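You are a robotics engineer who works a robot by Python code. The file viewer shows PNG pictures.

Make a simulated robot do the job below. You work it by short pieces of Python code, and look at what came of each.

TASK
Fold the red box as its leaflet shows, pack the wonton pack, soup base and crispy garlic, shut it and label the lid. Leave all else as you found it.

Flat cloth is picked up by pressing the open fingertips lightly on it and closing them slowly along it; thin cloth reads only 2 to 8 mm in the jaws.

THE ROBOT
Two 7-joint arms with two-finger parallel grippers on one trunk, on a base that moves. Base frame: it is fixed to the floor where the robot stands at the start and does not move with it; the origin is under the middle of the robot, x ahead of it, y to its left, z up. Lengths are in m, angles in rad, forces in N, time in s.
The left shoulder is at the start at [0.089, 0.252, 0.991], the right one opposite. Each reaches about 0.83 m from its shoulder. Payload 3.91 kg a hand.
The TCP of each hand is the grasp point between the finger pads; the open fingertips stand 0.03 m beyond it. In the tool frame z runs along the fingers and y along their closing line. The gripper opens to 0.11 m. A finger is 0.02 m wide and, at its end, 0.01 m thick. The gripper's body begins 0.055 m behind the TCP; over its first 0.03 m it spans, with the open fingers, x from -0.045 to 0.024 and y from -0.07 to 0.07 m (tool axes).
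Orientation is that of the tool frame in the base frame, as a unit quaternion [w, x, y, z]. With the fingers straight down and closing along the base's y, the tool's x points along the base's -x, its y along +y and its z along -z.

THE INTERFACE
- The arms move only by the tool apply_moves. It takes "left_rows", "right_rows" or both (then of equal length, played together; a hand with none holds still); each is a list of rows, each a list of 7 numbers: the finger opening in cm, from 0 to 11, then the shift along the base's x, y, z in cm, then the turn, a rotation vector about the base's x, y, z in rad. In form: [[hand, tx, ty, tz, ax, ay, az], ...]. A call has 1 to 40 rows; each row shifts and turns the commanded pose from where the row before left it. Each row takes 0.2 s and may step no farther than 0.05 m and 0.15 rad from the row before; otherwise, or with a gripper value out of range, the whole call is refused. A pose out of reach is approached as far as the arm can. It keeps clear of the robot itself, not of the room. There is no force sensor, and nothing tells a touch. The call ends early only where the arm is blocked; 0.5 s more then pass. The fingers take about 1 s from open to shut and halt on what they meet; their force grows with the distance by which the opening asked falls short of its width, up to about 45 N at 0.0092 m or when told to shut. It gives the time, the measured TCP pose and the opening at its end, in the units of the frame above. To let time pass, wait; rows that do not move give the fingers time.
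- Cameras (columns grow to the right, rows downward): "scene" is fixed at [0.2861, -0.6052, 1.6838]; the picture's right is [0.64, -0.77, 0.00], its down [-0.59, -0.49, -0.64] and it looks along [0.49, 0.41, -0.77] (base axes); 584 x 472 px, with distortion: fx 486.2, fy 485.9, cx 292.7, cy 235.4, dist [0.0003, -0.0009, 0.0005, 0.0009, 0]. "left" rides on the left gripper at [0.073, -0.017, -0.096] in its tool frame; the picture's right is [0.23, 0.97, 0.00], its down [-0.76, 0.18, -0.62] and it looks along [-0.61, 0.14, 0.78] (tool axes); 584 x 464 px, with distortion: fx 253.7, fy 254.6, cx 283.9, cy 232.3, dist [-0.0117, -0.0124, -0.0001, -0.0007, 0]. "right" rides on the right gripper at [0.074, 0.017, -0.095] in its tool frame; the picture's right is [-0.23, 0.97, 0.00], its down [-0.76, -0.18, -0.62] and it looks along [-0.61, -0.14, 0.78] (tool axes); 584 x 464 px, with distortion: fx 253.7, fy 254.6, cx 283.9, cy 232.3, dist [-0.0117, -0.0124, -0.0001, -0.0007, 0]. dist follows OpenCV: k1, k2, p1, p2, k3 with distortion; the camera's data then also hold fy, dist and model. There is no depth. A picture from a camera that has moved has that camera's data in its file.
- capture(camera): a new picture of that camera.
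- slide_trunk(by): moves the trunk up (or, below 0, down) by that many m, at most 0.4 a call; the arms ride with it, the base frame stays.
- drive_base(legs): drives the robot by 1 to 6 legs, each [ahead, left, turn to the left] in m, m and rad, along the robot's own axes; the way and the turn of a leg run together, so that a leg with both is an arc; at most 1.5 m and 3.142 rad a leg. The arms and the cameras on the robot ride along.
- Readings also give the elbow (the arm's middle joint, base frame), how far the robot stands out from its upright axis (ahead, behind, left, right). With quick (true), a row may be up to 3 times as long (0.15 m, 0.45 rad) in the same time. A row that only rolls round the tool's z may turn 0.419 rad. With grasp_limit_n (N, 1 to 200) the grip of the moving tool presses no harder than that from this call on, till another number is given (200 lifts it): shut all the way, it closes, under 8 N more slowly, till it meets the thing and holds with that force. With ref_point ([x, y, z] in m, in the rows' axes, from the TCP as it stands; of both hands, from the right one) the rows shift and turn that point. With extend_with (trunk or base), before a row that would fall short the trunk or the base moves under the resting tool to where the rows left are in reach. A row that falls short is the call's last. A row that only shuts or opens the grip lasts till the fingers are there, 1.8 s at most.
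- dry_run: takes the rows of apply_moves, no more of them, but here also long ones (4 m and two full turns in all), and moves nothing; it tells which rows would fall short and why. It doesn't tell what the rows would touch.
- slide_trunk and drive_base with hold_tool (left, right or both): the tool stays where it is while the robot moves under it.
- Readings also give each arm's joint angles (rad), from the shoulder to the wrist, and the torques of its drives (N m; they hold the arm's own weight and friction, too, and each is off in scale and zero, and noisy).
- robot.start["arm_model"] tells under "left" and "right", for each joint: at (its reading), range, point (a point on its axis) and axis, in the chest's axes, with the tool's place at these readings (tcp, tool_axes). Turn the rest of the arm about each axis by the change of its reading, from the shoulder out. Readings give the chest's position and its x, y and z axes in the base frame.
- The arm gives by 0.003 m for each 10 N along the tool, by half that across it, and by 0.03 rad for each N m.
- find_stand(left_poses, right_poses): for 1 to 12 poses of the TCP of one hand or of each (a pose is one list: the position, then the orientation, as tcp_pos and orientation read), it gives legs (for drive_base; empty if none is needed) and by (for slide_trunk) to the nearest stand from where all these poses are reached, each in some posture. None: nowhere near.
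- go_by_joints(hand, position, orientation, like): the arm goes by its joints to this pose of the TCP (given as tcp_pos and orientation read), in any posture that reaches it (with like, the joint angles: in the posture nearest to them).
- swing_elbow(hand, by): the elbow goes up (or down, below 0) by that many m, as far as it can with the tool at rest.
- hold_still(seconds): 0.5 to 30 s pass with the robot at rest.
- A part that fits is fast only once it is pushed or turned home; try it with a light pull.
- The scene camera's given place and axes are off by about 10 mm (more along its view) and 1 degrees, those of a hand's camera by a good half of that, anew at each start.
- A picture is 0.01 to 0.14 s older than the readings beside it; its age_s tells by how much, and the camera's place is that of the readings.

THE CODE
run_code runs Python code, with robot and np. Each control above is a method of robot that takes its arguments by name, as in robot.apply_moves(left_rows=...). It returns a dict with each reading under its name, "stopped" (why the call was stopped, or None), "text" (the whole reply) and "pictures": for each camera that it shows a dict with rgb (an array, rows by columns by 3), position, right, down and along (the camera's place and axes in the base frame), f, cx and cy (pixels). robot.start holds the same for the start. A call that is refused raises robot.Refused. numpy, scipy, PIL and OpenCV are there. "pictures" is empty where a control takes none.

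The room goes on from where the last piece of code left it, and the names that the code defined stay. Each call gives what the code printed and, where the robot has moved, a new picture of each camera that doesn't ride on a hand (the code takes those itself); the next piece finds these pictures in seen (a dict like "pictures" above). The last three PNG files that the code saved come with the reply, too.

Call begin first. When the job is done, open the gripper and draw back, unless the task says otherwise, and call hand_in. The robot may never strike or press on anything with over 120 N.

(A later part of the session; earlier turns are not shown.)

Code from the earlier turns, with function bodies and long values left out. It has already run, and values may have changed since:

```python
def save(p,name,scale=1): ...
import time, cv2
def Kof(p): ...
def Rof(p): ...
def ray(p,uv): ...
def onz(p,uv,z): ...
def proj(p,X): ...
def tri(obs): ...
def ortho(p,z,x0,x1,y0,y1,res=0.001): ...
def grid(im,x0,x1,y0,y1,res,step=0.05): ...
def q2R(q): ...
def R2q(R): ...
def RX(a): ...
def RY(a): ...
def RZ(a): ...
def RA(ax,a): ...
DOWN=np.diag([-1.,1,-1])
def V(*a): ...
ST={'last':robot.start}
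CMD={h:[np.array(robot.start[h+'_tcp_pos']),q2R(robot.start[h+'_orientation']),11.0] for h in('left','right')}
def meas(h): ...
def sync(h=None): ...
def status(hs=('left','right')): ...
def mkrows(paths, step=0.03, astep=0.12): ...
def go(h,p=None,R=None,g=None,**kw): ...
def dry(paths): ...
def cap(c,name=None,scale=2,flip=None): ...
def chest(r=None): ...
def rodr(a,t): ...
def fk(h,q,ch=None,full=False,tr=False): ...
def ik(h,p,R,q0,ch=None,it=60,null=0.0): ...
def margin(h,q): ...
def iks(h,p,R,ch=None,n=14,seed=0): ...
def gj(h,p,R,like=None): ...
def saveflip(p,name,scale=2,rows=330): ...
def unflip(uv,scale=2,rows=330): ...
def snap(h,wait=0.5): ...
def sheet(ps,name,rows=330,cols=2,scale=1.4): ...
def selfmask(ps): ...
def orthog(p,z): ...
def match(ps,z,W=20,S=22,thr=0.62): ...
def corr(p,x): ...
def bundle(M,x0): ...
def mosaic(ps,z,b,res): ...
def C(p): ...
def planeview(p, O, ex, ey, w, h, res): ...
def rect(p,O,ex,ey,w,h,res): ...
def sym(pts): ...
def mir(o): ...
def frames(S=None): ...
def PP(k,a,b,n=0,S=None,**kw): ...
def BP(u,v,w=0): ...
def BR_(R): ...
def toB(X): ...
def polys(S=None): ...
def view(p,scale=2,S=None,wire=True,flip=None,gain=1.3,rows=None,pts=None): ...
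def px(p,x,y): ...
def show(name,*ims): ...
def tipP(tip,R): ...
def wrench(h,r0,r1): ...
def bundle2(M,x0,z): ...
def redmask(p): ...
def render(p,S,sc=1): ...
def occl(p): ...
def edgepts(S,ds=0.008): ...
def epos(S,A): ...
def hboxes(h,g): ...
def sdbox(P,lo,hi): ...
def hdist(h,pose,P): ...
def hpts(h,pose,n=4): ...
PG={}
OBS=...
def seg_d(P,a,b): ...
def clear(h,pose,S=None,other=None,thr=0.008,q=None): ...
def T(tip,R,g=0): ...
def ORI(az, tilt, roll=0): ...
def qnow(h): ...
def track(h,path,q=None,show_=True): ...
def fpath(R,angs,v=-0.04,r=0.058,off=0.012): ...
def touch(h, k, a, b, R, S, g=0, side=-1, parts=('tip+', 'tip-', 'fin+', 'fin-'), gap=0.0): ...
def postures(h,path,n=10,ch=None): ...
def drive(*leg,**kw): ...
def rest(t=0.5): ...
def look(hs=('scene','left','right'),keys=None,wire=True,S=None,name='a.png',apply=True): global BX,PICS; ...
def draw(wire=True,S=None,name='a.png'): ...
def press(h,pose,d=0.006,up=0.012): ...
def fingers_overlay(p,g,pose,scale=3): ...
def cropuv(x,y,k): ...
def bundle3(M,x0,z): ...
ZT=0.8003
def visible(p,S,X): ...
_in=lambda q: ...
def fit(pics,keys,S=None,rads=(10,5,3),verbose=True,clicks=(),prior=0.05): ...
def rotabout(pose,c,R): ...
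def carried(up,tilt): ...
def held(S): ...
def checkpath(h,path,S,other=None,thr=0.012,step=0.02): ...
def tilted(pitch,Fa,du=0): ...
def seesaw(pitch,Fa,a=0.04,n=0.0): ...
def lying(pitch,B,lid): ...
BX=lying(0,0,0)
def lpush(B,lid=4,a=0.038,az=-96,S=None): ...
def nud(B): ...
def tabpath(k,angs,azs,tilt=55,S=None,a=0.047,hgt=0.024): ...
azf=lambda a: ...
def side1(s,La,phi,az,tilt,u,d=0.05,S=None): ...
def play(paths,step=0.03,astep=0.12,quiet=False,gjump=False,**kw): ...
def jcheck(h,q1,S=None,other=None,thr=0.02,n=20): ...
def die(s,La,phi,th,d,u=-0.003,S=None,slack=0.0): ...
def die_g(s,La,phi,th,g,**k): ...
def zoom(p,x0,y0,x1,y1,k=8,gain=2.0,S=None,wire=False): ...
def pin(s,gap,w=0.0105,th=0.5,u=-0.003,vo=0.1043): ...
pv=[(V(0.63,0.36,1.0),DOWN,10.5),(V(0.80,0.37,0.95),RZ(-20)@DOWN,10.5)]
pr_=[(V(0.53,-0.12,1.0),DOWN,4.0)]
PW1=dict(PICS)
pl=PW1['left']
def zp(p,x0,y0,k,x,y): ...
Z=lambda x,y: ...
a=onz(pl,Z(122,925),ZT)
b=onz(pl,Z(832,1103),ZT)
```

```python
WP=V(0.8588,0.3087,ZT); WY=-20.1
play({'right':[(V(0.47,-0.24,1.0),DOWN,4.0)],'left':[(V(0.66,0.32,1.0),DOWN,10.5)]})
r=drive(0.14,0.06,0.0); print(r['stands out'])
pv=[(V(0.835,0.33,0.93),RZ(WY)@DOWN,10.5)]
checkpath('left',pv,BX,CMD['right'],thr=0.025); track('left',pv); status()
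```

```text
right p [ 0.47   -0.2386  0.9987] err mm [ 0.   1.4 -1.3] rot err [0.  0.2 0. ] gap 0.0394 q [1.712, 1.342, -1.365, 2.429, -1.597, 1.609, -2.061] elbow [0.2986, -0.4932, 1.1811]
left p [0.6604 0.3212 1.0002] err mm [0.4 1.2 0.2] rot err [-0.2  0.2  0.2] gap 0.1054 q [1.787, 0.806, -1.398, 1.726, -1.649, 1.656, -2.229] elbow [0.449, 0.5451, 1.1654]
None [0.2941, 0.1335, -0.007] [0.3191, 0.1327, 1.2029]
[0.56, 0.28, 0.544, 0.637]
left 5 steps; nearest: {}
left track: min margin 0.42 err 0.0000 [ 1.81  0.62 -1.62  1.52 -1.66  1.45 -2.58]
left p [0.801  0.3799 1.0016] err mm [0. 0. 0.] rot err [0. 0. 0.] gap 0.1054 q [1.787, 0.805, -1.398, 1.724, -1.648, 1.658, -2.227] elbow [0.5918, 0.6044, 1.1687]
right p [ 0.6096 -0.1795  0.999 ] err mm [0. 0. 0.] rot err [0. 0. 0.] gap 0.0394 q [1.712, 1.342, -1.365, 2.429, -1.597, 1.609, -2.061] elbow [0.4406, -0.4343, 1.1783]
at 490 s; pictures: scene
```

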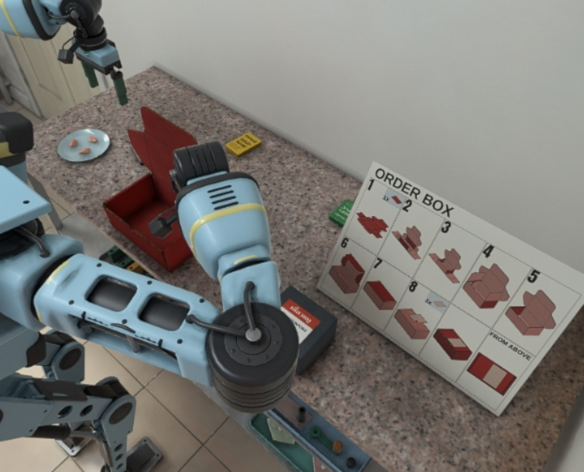

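```python
def cub(c,yaw,l,w,h,z0=0):
    R=RZ(yaw); P=[np.array(c)+R@V(sx*l/2,sy*w/2,z0+z) for z in(0,h) for sx,sy in((1,1),(1,-1),(-1,-1),(-1,1))]
    E=[(0,1),(1,2),(2,3),(3,0),(4,5),(5,6),(6,7),(7,4),(0,4),(1,5),(2,6),(3,7)]
    return [(P[i],P[j]) for i,j in E]
def over(p,segs,scale=2,gain=1.0,col=(255,0,255),full=False):
    im=cv2.resize(np.clip(p['rgb']*gain,0,255).astype(np.uint8),None,fx=scale,fy=scale,interpolation=cv2.INTER_CUBIC)
    for a,b in segs:
        X=np.linspace(a,b,8)
        if ((X-p['position'])@p['along']).min()<0.02: continue
        uv=(proj(p,X)+.5)*scale-.5
        cv2.polylines(im,[np.round(uv*16).astype(np.int32)],False,col,1,cv2.LINE_AA,4)
    flip=False
    if p['hand']!='scene':
        if not full: im=im[:int(300*scale)]
        flip=p['down'][2]>0
        if flip: im=np.ascontiguousarray(im[::-1,::-1])
    p['_v']=(scale,bool(flip),im.shape[0],im.shape[1]); return im
def cap(h):
    p=robot.capture(camera=h)['pictures'][h]; p['hand']=h; return C(p)
Rw=RZ(WY)@DOWN
play({'left':[(WP+V(0,0,0.095),Rw,11)]}); rest()
pl=cap('left'); PW2=pl
show('a.png',over(pl,cub(WP,WY,0.130,0.084,0.010)+cub(WP,WY,0.125,0.079,0.016,0.010)))
```

```text
left p [0.8591 0.3096 0.8968] err mm [0.3 0.9 1.5] rot err [ 0.4  0.2 -0.3] gap 0.1082 q [1.667, 0.504, -1.492, 1.356, -1.784, 1.482, -2.642] elbow [0.6352, 0.5172, 1.12]
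at 492 s; pictures: scene, a.png
```

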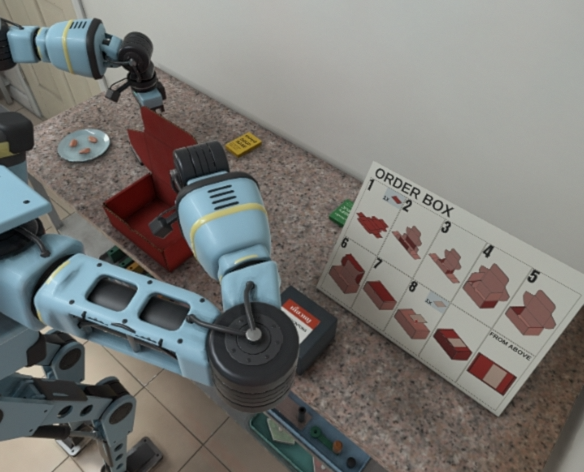

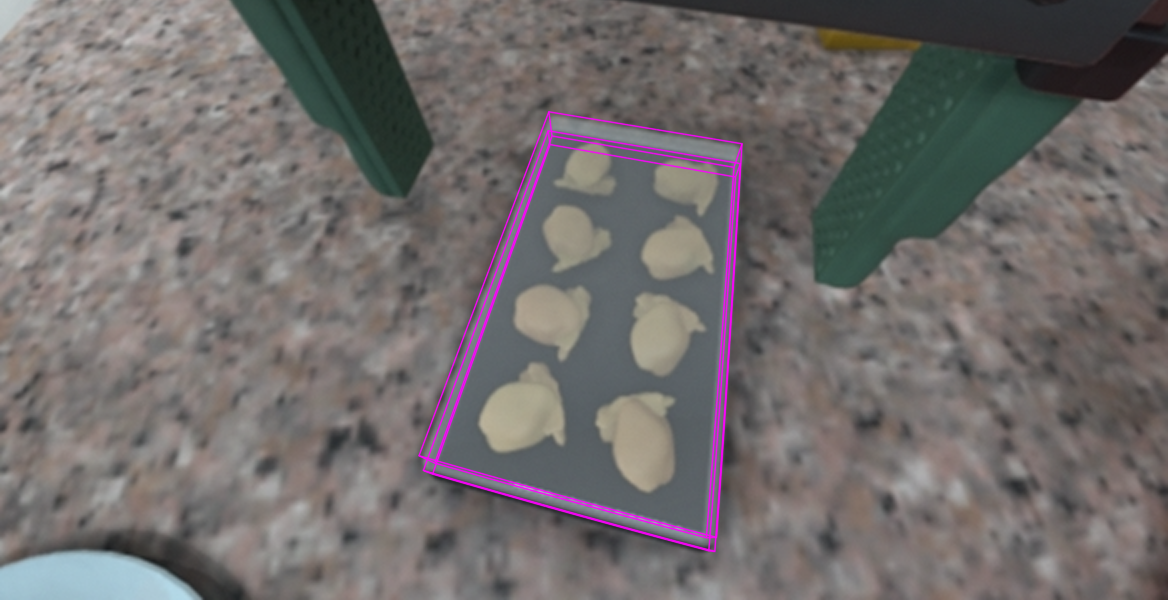

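```python
play({'left':[(WP+V(0,0,0.03+0.0035),Rw,11)]},step=0.015); r0=rest()
play({'left':[(None,None,0)]},gjump=True,grasp_limit_n=18); r=rest(0.8); print(r['left_finger_gap'])
GW=(meas('left')[0].copy(),meas('left')[1].copy())
play({'left':[(CMD['left'][0]+V(0,0,0.04),None,None)]},step=0.012); r1=rest()
print(wrench('left',r0,r1),r1['left_finger_gap'])
pl=cap('left'); d=meas('left')[0]-GW[0]
show('a.png',over(pl,cub(WP+d,WY,0.130,0.084,0.010)+cub(WP+d,WY,0.125,0.079,0.016,0.010)))
```

```text
left p [0.8597 0.3101 0.8339] err mm [0.9 1.4 0.1] rot err [ 0.5  0.  -0.2] gap 0.1082 q [1.58, 0.464, -1.527, 1.258, -1.836, 1.377, -2.679] elbow [0.6328, 0.5084, 1.0919]
left p [0.8585 0.3084 0.8339] err mm [-0.3 -0.3  0.1] rot err [ 0.5 -0.1 -0. ] gap 0.0845 q [1.58, 0.466, -1.527, 1.264, -1.838, 1.377, -2.676] elbow [0.6328, 0.5084, 1.0919]
0.0845
left p [0.859  0.3095 0.8727] err mm [ 0.2  0.8 -1.1] rot err [ 0.3 -0.1 -0. ] gap 0.0845 q [1.635, 0.492, -1.504, 1.326, -1.805, 1.443, -2.653] elbow [0.6336, 0.5171, 1.1082]
[ 1.6562 -1.5831 -0.4671] 0.0845
at 498 s; pictures: scene, a.png
```

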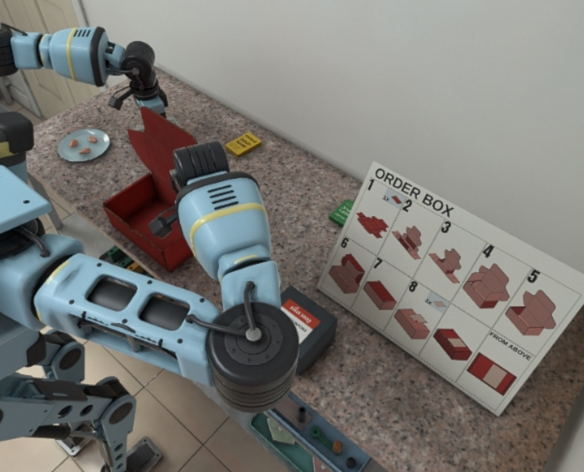

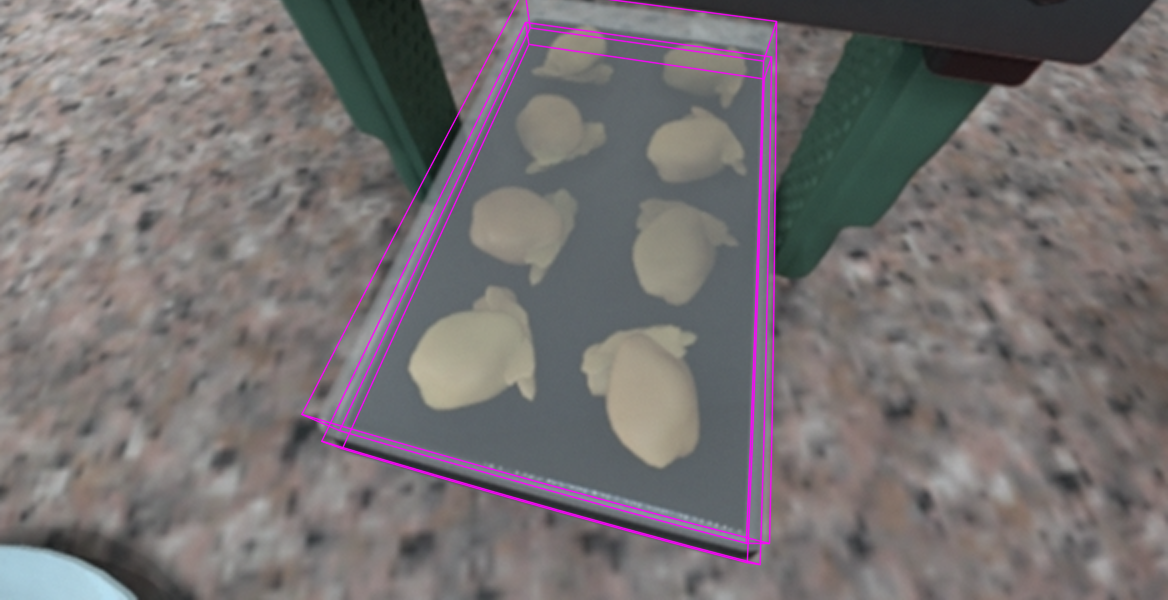

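```python
Rp=BR_(RZ(90)@DOWN)
tgt=BP(0.0,0.0,0.0012+0.0335)
path=[(V(0.84,0.34,0.96),Rw,0),(V(0.74,0.37,0.96),RZ(10)@DOWN,0),(V(0.64,0.33,0.96),RZ(50)@DOWN,0),(V(0.635,0.20,0.955),Rp,0),(tgt+V(-0.008,0,0.105),Rp,0)]
sv=CMD['left'][2]; CMD['left'][2]=8.5
checkpath('left',[(p,R,8.5) for p,R,g in path]+[(tgt,Rp,9.0)],BX,CMD['right'],thr=0.02); CMD['left'][2]=sv
track('left',path+[(tgt,Rp,0)]); r=dry({'left':path+[(tgt,Rp,0)]})
```

```text
left 37 steps; nearest: {'tip+/F': (9.6, 35), 'fin-/lid': (8.1, 36), 'body/lid': (8.0, 36), 'tip-/B': (9.5, 36), 'tip-/lid': (17.9, 33), 'body/T': (18.8, 32), 'fin+/F': (6.8, 35), 'fin-/B': (6.3, 36), 'tip+/base': (2.2, 36), 'tip-/base': (2.2, 36), 'body/F': (14.8, 36), 'body/B': (12.8, 36), 'tip+/table': (4.7, 36), 'tip-/table': (4.7, 36)}
left track: min margin 0.19 err 0.0000 [ 1.71  0.05 -1.86  1.64 -1.81  1.29  0.07]
every row is in reach
at 498 s; pictures: scene
```

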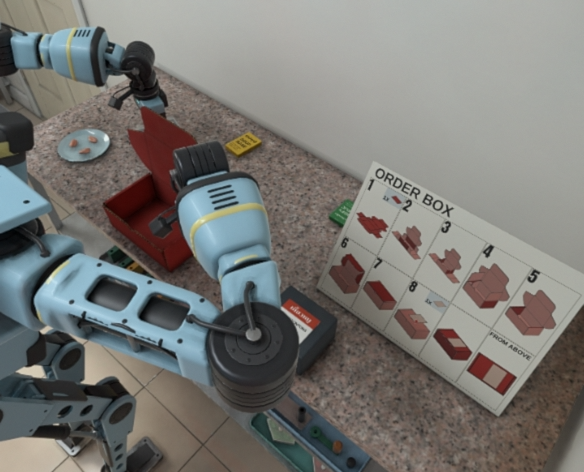

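```python
play({'left':path},step=0.025,astep=0.1)
S1=look(keys=['x','y','yaw'],apply=False)
```

```text
left p [0.6594 0.0786 0.9391] err mm [-0.4  0.4 -0.9] rot err [ 0.   0.  -0.2] gap 0.0844 q [1.609, 0.091, -1.464, 1.784, -1.862, 1.709, 0.073] elbow [0.6558, 0.3839, 1.0968]
n 143 med px 0.24 x=0.6666 y=0.0755 yaw=-0.7(0.2)
at 505 s; pictures: scene, a.png, s.png
```

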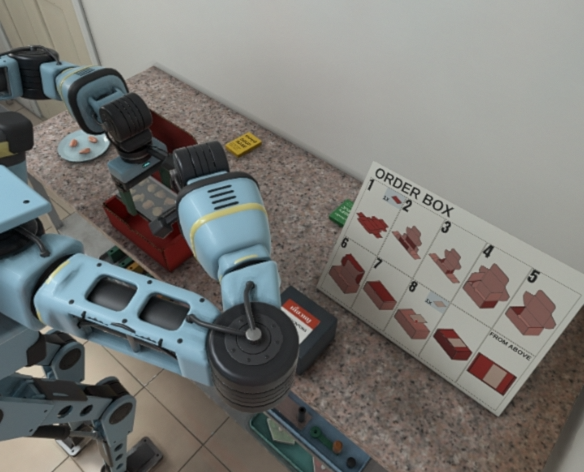

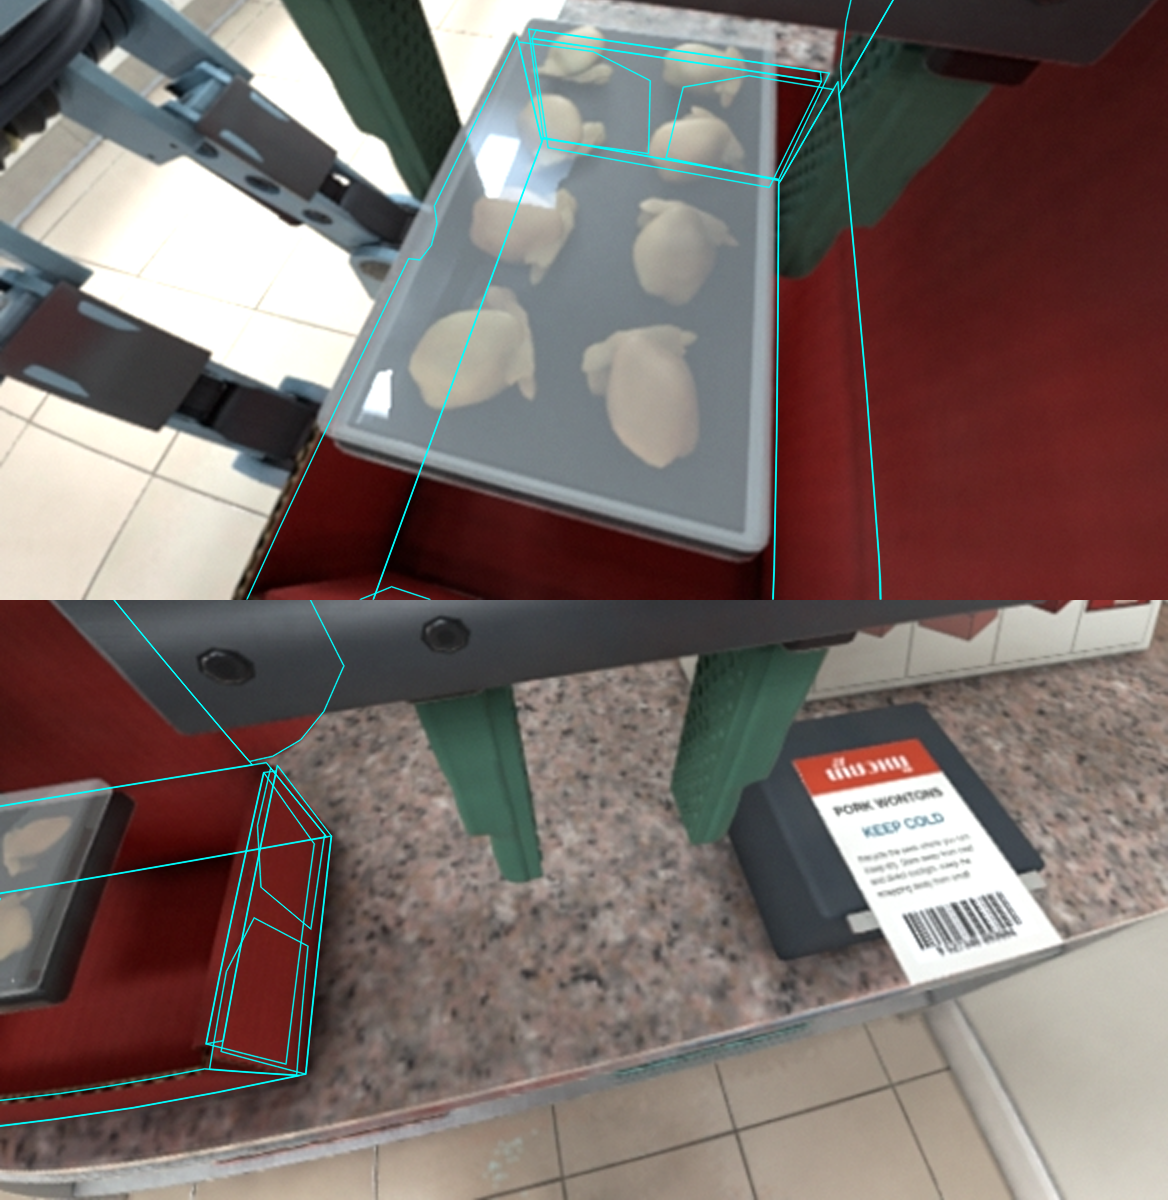

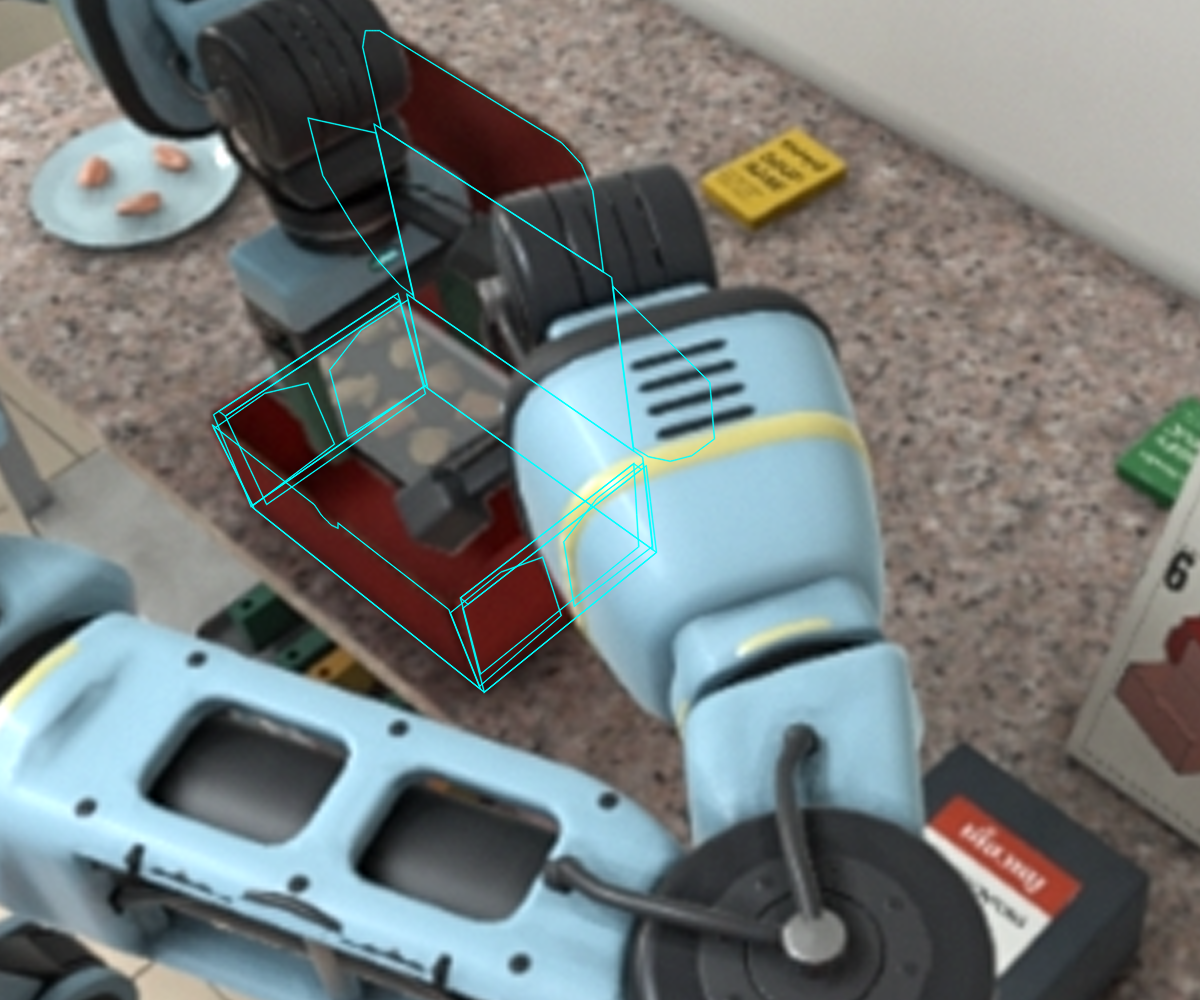

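```python
BX.update(x=0.6672,y=0.0768)
tgt=BP(-0.001,0.0,0.0012+0.0335+0.0003)
play({'left':[(tgt+V(-0.002,0,0.06),Rp,0)]},step=0.015,quiet=True); r0=rest()
play({'left':[(tgt,Rp,0)]},step=0.01); r1=rest(); print(wrench('left',r0,r1))
play({'left':[(None,None,9.1)]},gjump=True); rest(0.5)
play({'left':[(tgt+V(-0.002,0,0.06),Rp,9.1),(tgt+V(-0.012,0,0.11),Rp,9.1)]},step=0.015)
S1=look(keys=['x','y','yaw'],apply=False)
```

```text
left p [0.6665 0.0776 0.8369] err mm [0.3 0.8 1.6] rot err [-0.1  0.2 -0.2] gap 0.0845 q [1.475, 0.086, -1.6, 1.637, -2.018, 1.536, -0.017] elbow [0.6385, 0.3806, 1.051]
[-0.8737 -2.3046 -7.4838]
left p [0.6654 0.0765 0.8339] err mm [-0.8 -0.3 -1.4] rot err [ 0.   0.3 -0.2] gap 0.0904 q [1.471, 0.086, -1.604, 1.635, -2.021, 1.532, -0.017] elbow [0.64, 0.383, 1.0496]
left p [0.6549 0.0767 0.9453] err mm [ 0.7 -0.1  0. ] rot err [-0.1  0.2 -0.2] gap 0.0904 q [1.616, 0.086, -1.461, 1.798, -1.848, 1.714, 0.091] elbow [0.6586, 0.3838, 1.0973]
n 175 med px 0.26 x=0.6663 y=0.0767 yaw=-0.8(0.2)
at 513 s; pictures: scene, a.png, s.png
```

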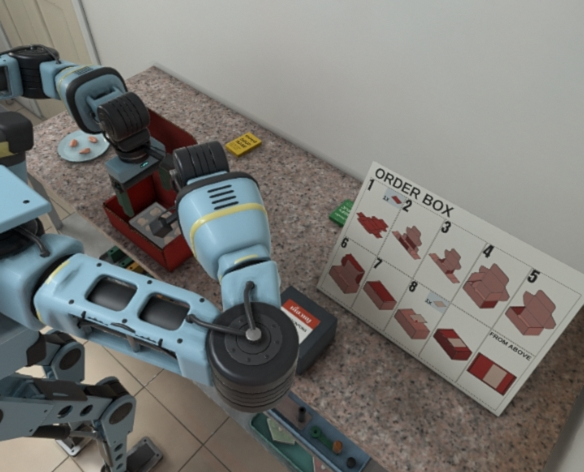

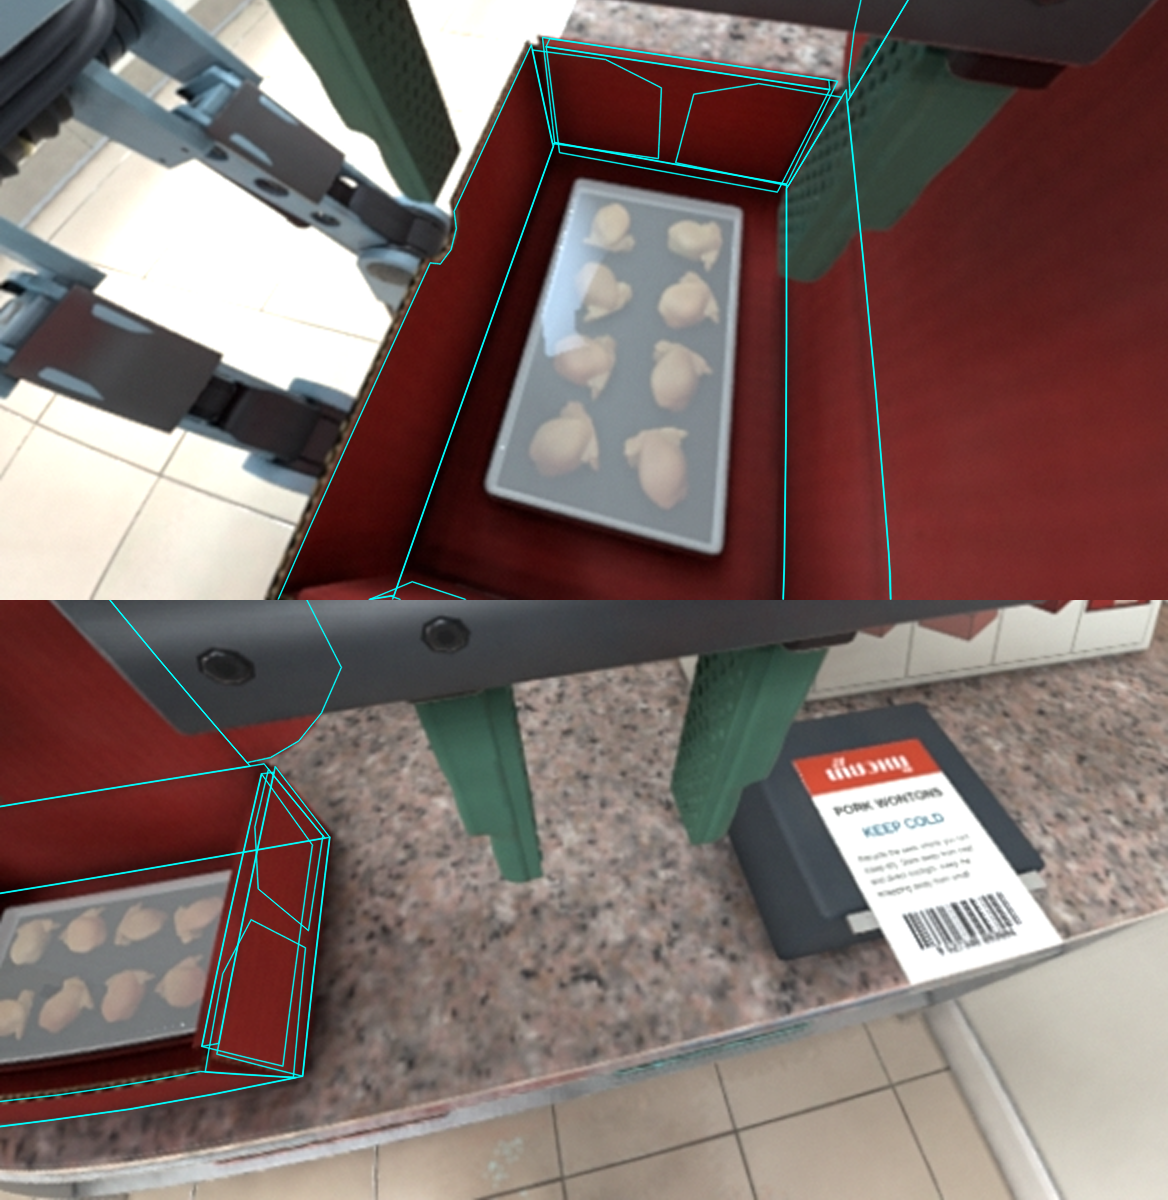

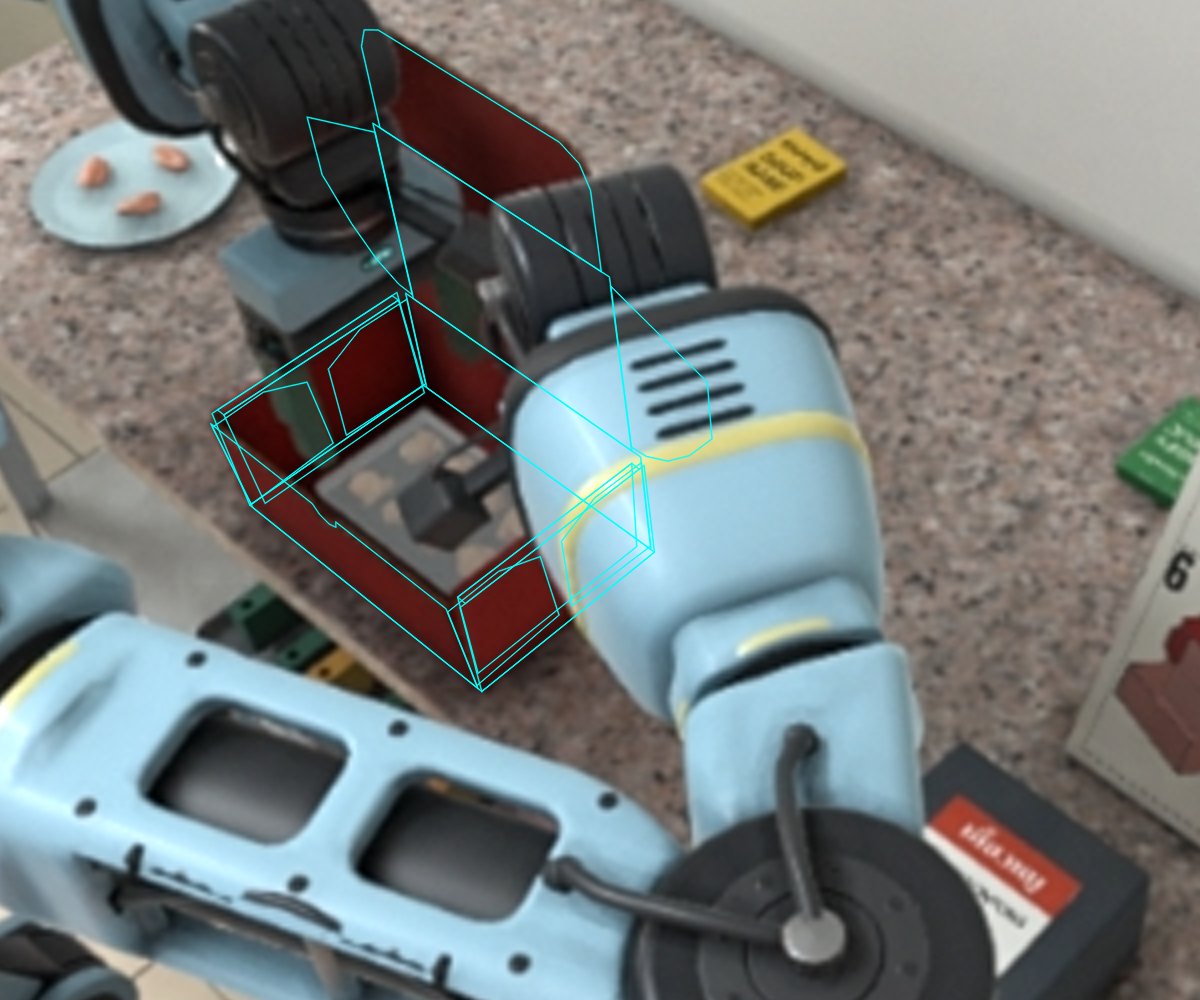

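```python
BX.update(x=0.6668,y=0.0767,yaw=-0.75)
OBS.pop('wonton',None)
ch0=chest(); print(ch0)
LIDP=lambda S=None: np.vstack([frames(S)[k][0]+PG[k]@frames(S)[k][1].T for k in('lid','T','DL','DR')])
def armclear(h,q,ch,P):
    pts=fk(h,q,ch,True)[2]; return min(seg_d(P,pts[5],pts[3]).min(),seg_d(P,pts[3],pts[1]).min())-0.06
SB=V(1.02,0.145,ZT)
for tilt in (30,40):
  for dx in (0,0.03):
    for dy in (-0.05,0,0.05,0.1):
        ch=(ch0[0]+V(dx,dy,0),ch0[1]); R=RZ(-5)@RY(-tilt)@DOWN; P=T(SB+V(0,0,0.008),R,7)
        q,e=ik('left',P[0],R,[1.8,0.4,-1.6,0.8,-1.6,1.0,-2.3],ch,it=80,null=0.2)
        print(tilt,dx,dy,'e %.4f'%e,np.round(q,2),'lid clr %.3f'%armclear('left',q,ch,LIDP()))
```

```text
(array([0.3193, 0.1337, 1.2025]), array([[ 0.9388,  0.0027,  0.3444],
       [-0.0025,  1.    , -0.0009],
       [-0.3444,  0.    ,  0.9388]]))
30 0 -0.05 e 0.0001 [ 1.65 -0.02 -1.77  0.57 -1.92  0.81 -2.42] lid clr 0.016
30 0 0 e 0.0055 [ 1.59 -0.31 -1.7   0.1  -1.82  0.78 -2.65] lid clr -0.011
30 0 0.05 e 0.0400 [ 1.64 -0.21 -1.91  0.45 -1.84  0.82 -2.3 ] lid clr 0.012
30 0 0.1 e 0.0783 [ 1.66 -0.22 -1.99  0.52 -1.83  0.84 -2.18] lid clr 0.020
30 0.03 -0.05 e 0.0000 [ 1.68  0.11 -1.83  0.89 -2.04  0.85 -2.17] lid clr 0.038
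30 0.03 0 e 0.0001 [ 1.66 -0.05 -1.81  0.71 -2.02  0.86 -2.21] lid clr 0.034
30 0.03 0.05 e 0.0002 [ 1.61 -0.3  -1.76  0.33 -1.95  0.84 -2.38] lid clr 0.019
30 0.03 0.1 e 0.0489 [ 1.56 -0.38 -1.83  0.05 -1.83  0.82 -2.47] lid clr 0.024
40 0 -0.05 e 0.0000 [ 1.67  0.08 -1.89  0.83 -2.23  0.7  -2.  ] lid clr 0.007
40 0 0 e 0.0000 [ 1.64 -0.08 -1.88  0.65 -2.18  0.71 -2.06] lid clr 0.002
40 0 0.05 e 0.0031 [ 1.57 -0.34 -1.84  0.22 -2.05  0.65 -2.29] lid clr -0.014
40 0 0.1 e 0.0665 [ 1.53 -0.38 -2.04  0.05 -1.84  0.65 -2.31] lid clr -0.004
40 0.03 -0.05 e 0.0000 [ 1.68  0.17 -1.9   1.06 -2.36  0.78 -1.84] lid clr 0.020
40 0.03 0 e 0.0000 [ 1.67  0.03 -1.91  0.92 -2.31  0.79 -1.85] lid clr 0.019
40 0.03 0.05 e 0.0001 [ 1.64 -0.14 -1.91  0.71 -2.25  0.78 -1.91] lid clr 0.013
40 0.03 0.1 e 0.0477 [ 1.55 -0.38 -1.85  0.2  -2.13  0.7  -2.18] lid clr 0.002
at 513 s; pictures: none, as the robot has not moved
```

```python
pth=[(V(0.635,0.12,0.985),Rp,9.0),(V(0.62,0.33,1.0),RZ(20)@DOWN,8.0)]
checkpath('left',pth,BX,CMD['right'],thr=0.02); play({'left':pth},quiet=True)
r=drive(0.022,-0.08,0.0); print(r['stands out'])
Pp=pin('R',0.009,w=0.03,th=0,vo=0.1055)
pth=[(Pp[0]+V(-0.005,0,0.09),Pp[1],3.5),(Pp[0],Pp[1],3.5)]
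checkpath('right',pth,BX,CMD['left'],thr=0.012); track('right',pth)
play({'right':pth[:1]}); look(keys=['x','y','yaw'])
```

```text
left 15 steps; nearest: {}
None [0.317, 0.0514, -0.004] [0.3423, 0.0499, 1.2027]
[0.375, 0.28, 0.565, 0.639]
right 18 steps; nearest: {'tip-/R': (10.9, 15), 'tip-/Rs': (10.9, 15), 'fin-/R': (10.9, 16), 'fin-/Rs': (10.9, 16), 'tip+/Ri': (11.7, 17)}
right track: min margin 0.08 err 0.0000 [ 1.73  0.45 -1.85  2.07 -1.9   1.35 -1.46]
right p [ 0.6572 -0.0227  0.9502] err mm [-0.3  1.6 -0.1] rot err [-0.1  0.1  0.2] gap 0.0359 q [1.656, 0.487, -1.484, 2.178, -1.785, 1.676, -1.464] elbow [0.6581, -0.3277, 1.1167]
n 170 med px 0.77 x=0.6680 y=0.0782 yaw=-0.8(0.1)
at 520 s; pictures: scene, a.png, s.png
```

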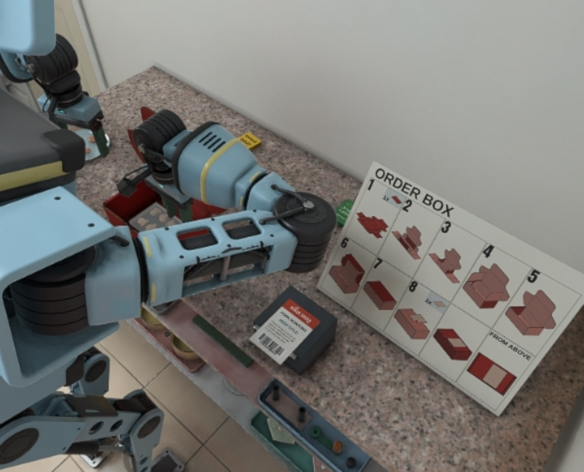

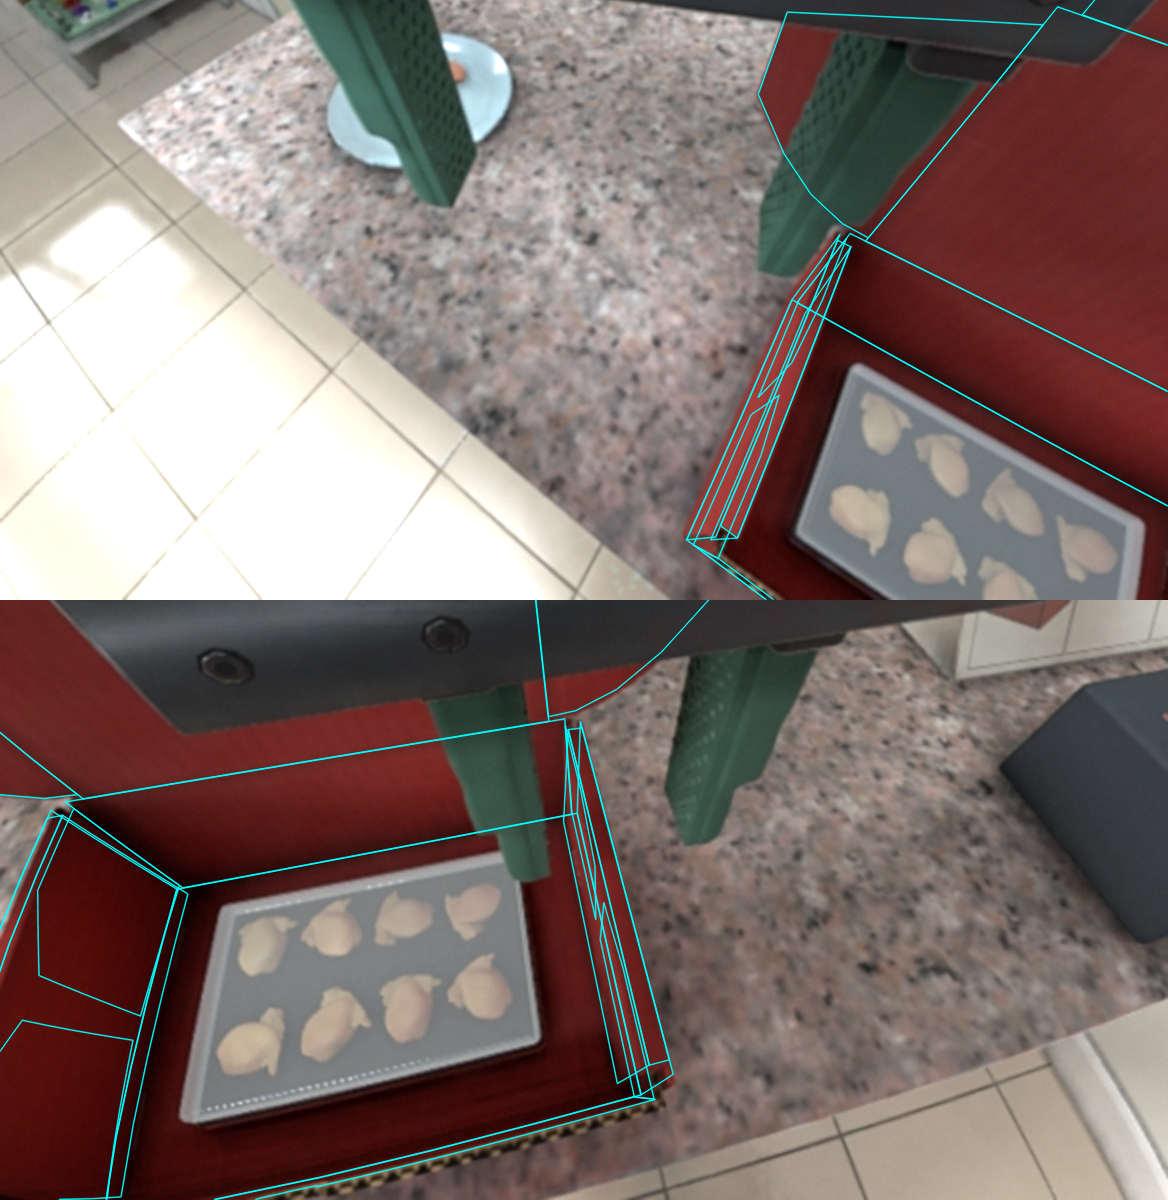

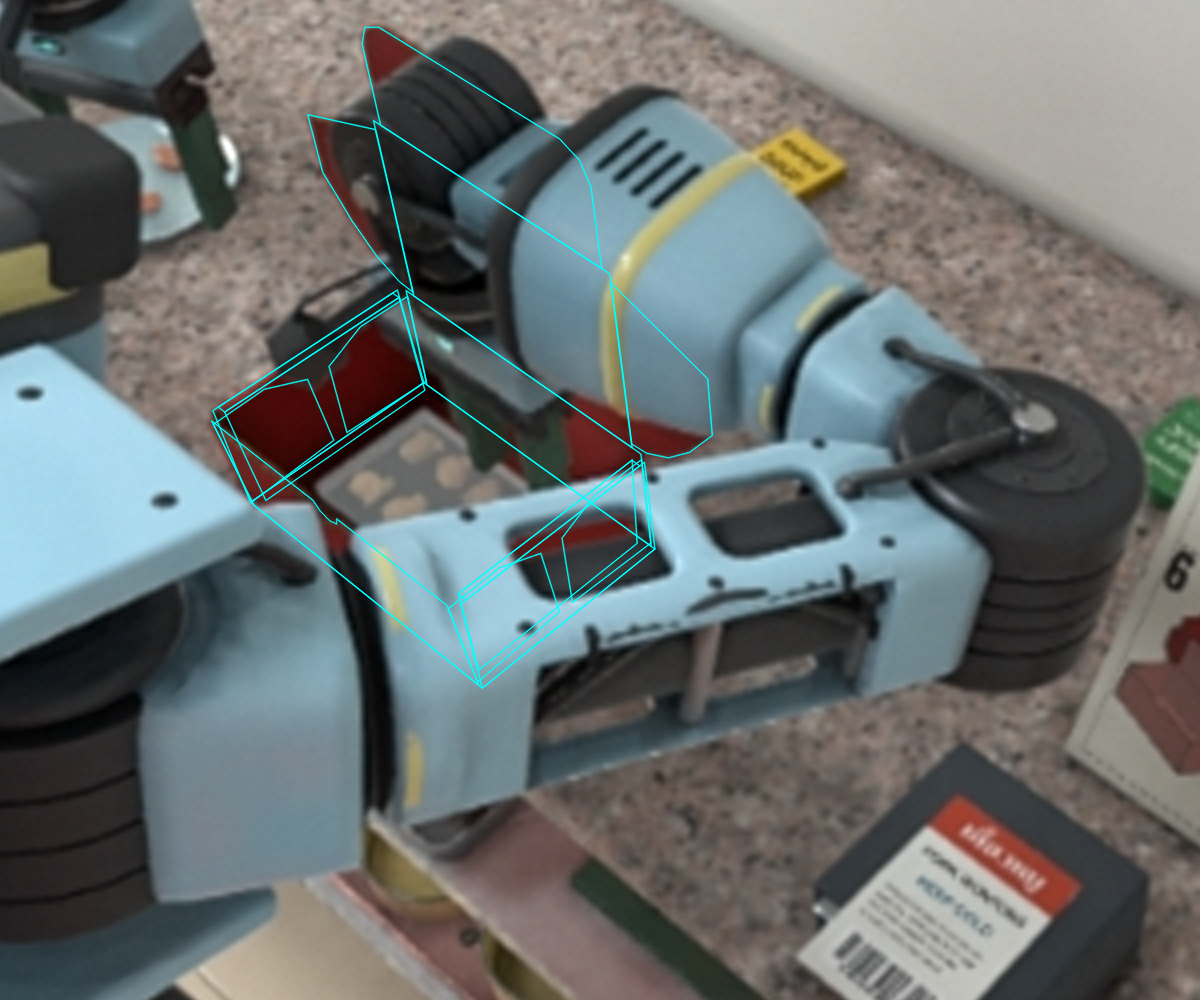

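```python
pl=PICS['left']; pr=PICS['right']; view(pl,2,BX,False); view(pr,2,BX,False)
for a,b in (((854,362),(220,305)),((790,534),(179,521))):
    X,e=tri([(pl,px(pl,*a)),(pr,px(pr,*b))]); print(toB(X),e)
def shiftbox(h,dv,du=0.0,u=-0.02):
    s='R' if h=='right' else 'L'
    Pp=pin(s,0.009,w=0.03,th=0,vo=0.1052,u=u)
    play({h:[(Pp[0]+V(0,0,0.075),Pp[1],3.2),(Pp[0],Pp[1],3.2)]},step=0.02,quiet=True)
    play({h:[(None,None,0)]},gjump=True,quiet=True,grasp_limit_n=20); r=rest(0.6); print('pinch',r[h+'_finger_gap'])
    d=V(du,dv,0); play({h:[(Pp[0]+d*0.1+V(0,0,0.001),Pp[1],0),(Pp[0]+d+V(0,0,0.001),Pp[1],0)]},step=0.012,quiet=True)
    play({h:[(None,None,3.2)]},gjump=True,quiet=True); rest(0.5)
    BX['x']+=du; BX['y']+=dv
    play({h:[(Pp[0]+d+V(0,0,0.075),Pp[1],3.2),(Pp[0]+d+V(-0.02,0,0.11),Pp[1],3.2)]},step=0.02)
shiftbox('right',-0.09)
look(keys=['x','y','yaw'])
```

```text
[0.0425 0.0671 0.0195] [0.32029155177541224, 0.3989241237960715]
[-0.0403  0.0683  0.016 ] [0.8961343745665478, 1.1249163650408307]
pinch 0.0087
right p [ 0.6259 -0.1089  0.9706] err mm [-0.7  3.3  0.3] rot err [-0.1  0.1 -0.2] gap 0.0318 q [1.709, 0.798, -1.473, 2.424, -1.714, 1.648, -1.513] elbow [0.6047, -0.4179, 1.143]
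n 165 med px 0.34 x=0.6679 y=-0.0068 yaw=-1.0(0.1)
at 529 s; pictures: scene, a.png, s.png
```

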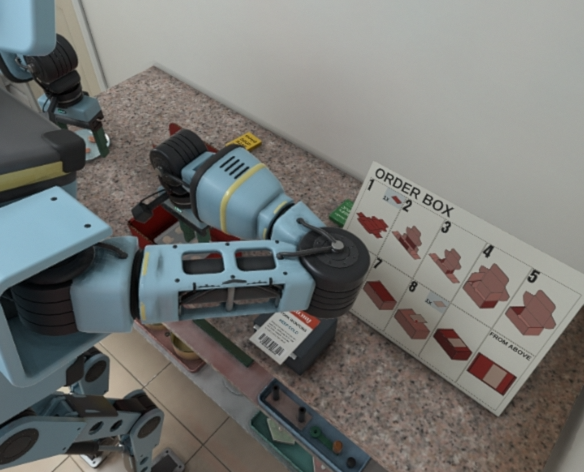

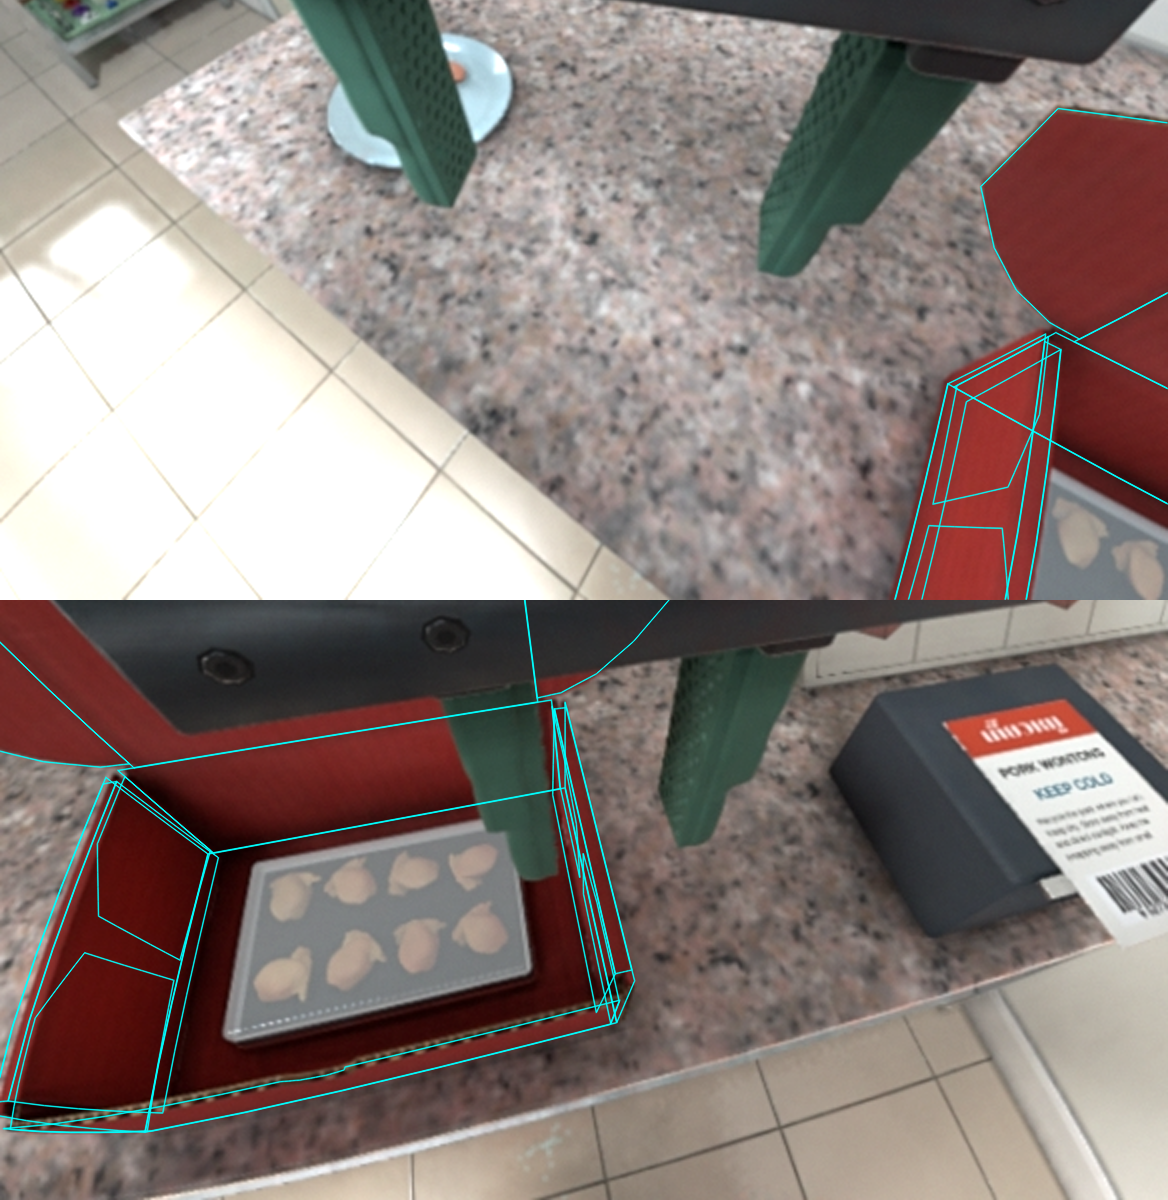

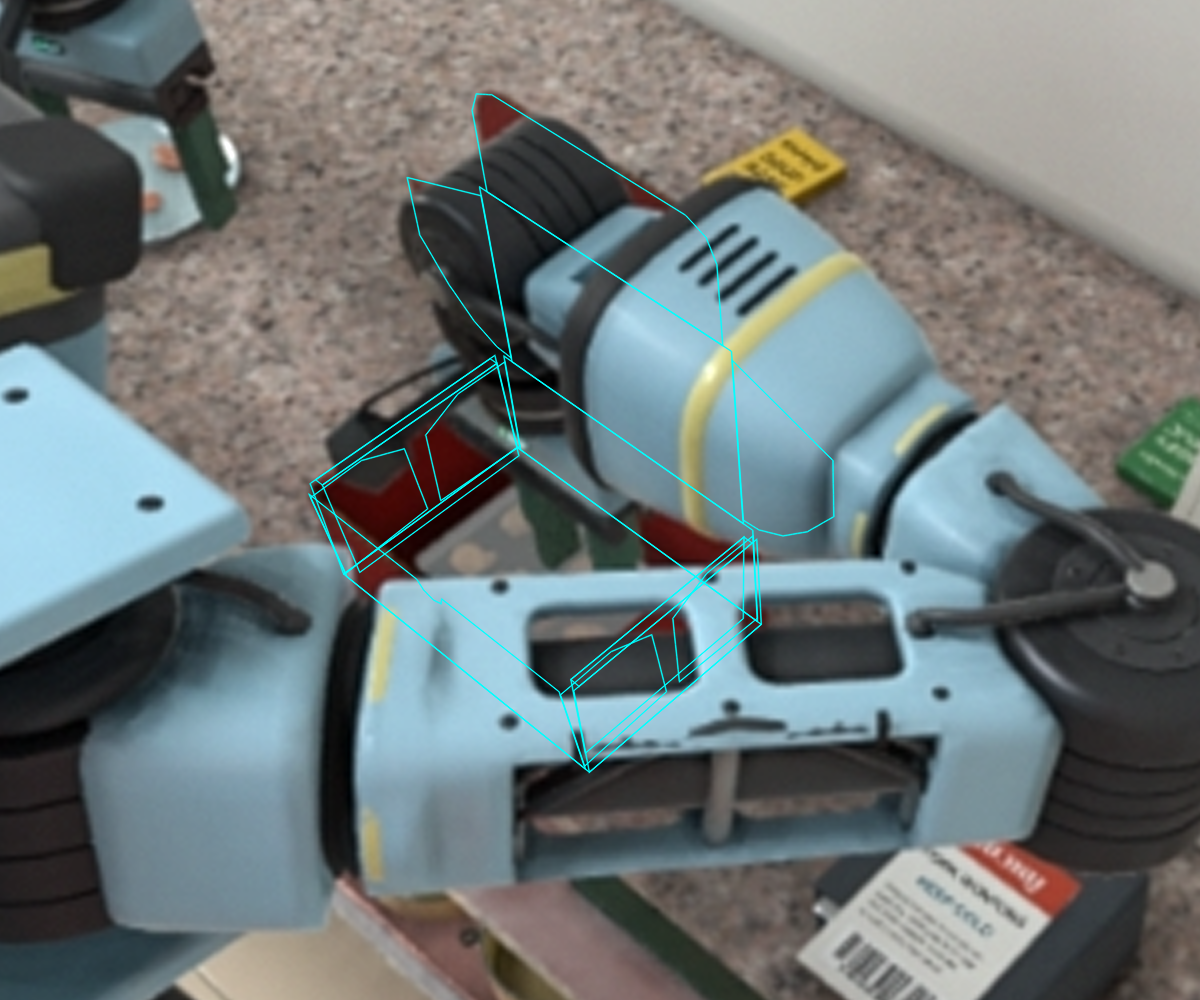

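```python
Rs_=RZ(-5)@RY(-28)@DOWN
pth=[(V(0.74,0.27,0.99),RZ(5)@RY(-10)@DOWN,8.5),(V(0.93,0.19,0.92),Rs_,8.5)]
checkpath('left',pth,BX,CMD['right'],thr=0.03); q=track('left',pth); print(armclear('left',q,None,LIDP()))
r=dry({'left':pth})
if 'every row' in r['text']:
    play({'left':pth}); rest(); PS1=cap('left'); print(armclear('left',qnow('left'),None,LIDP()))
    show('a.png',over(PS1,cub(SB,-5,0.09,0.056,0.012)))
```

```text
left 17 steps; nearest: {'cam/DL': (24.9, 14)}
left track: min margin 0.17 err 0.0000 [ 1.81  0.52 -1.72  1.54 -2.11  1.1  -2.03]
0.09584258373463247
every row is in reach
left p [0.9295 0.1913 0.9205] err mm [-0.5  1.3  0.5] rot err [ 0.2  0.2 -0. ] gap 0.0844 q [1.655, 0.52, -1.501, 1.529, -2.21, 1.222, -2.129] elbow [0.6563, 0.4421, 1.1173]
0.09574982853861755
at 533 s; pictures: scene, a.png
```

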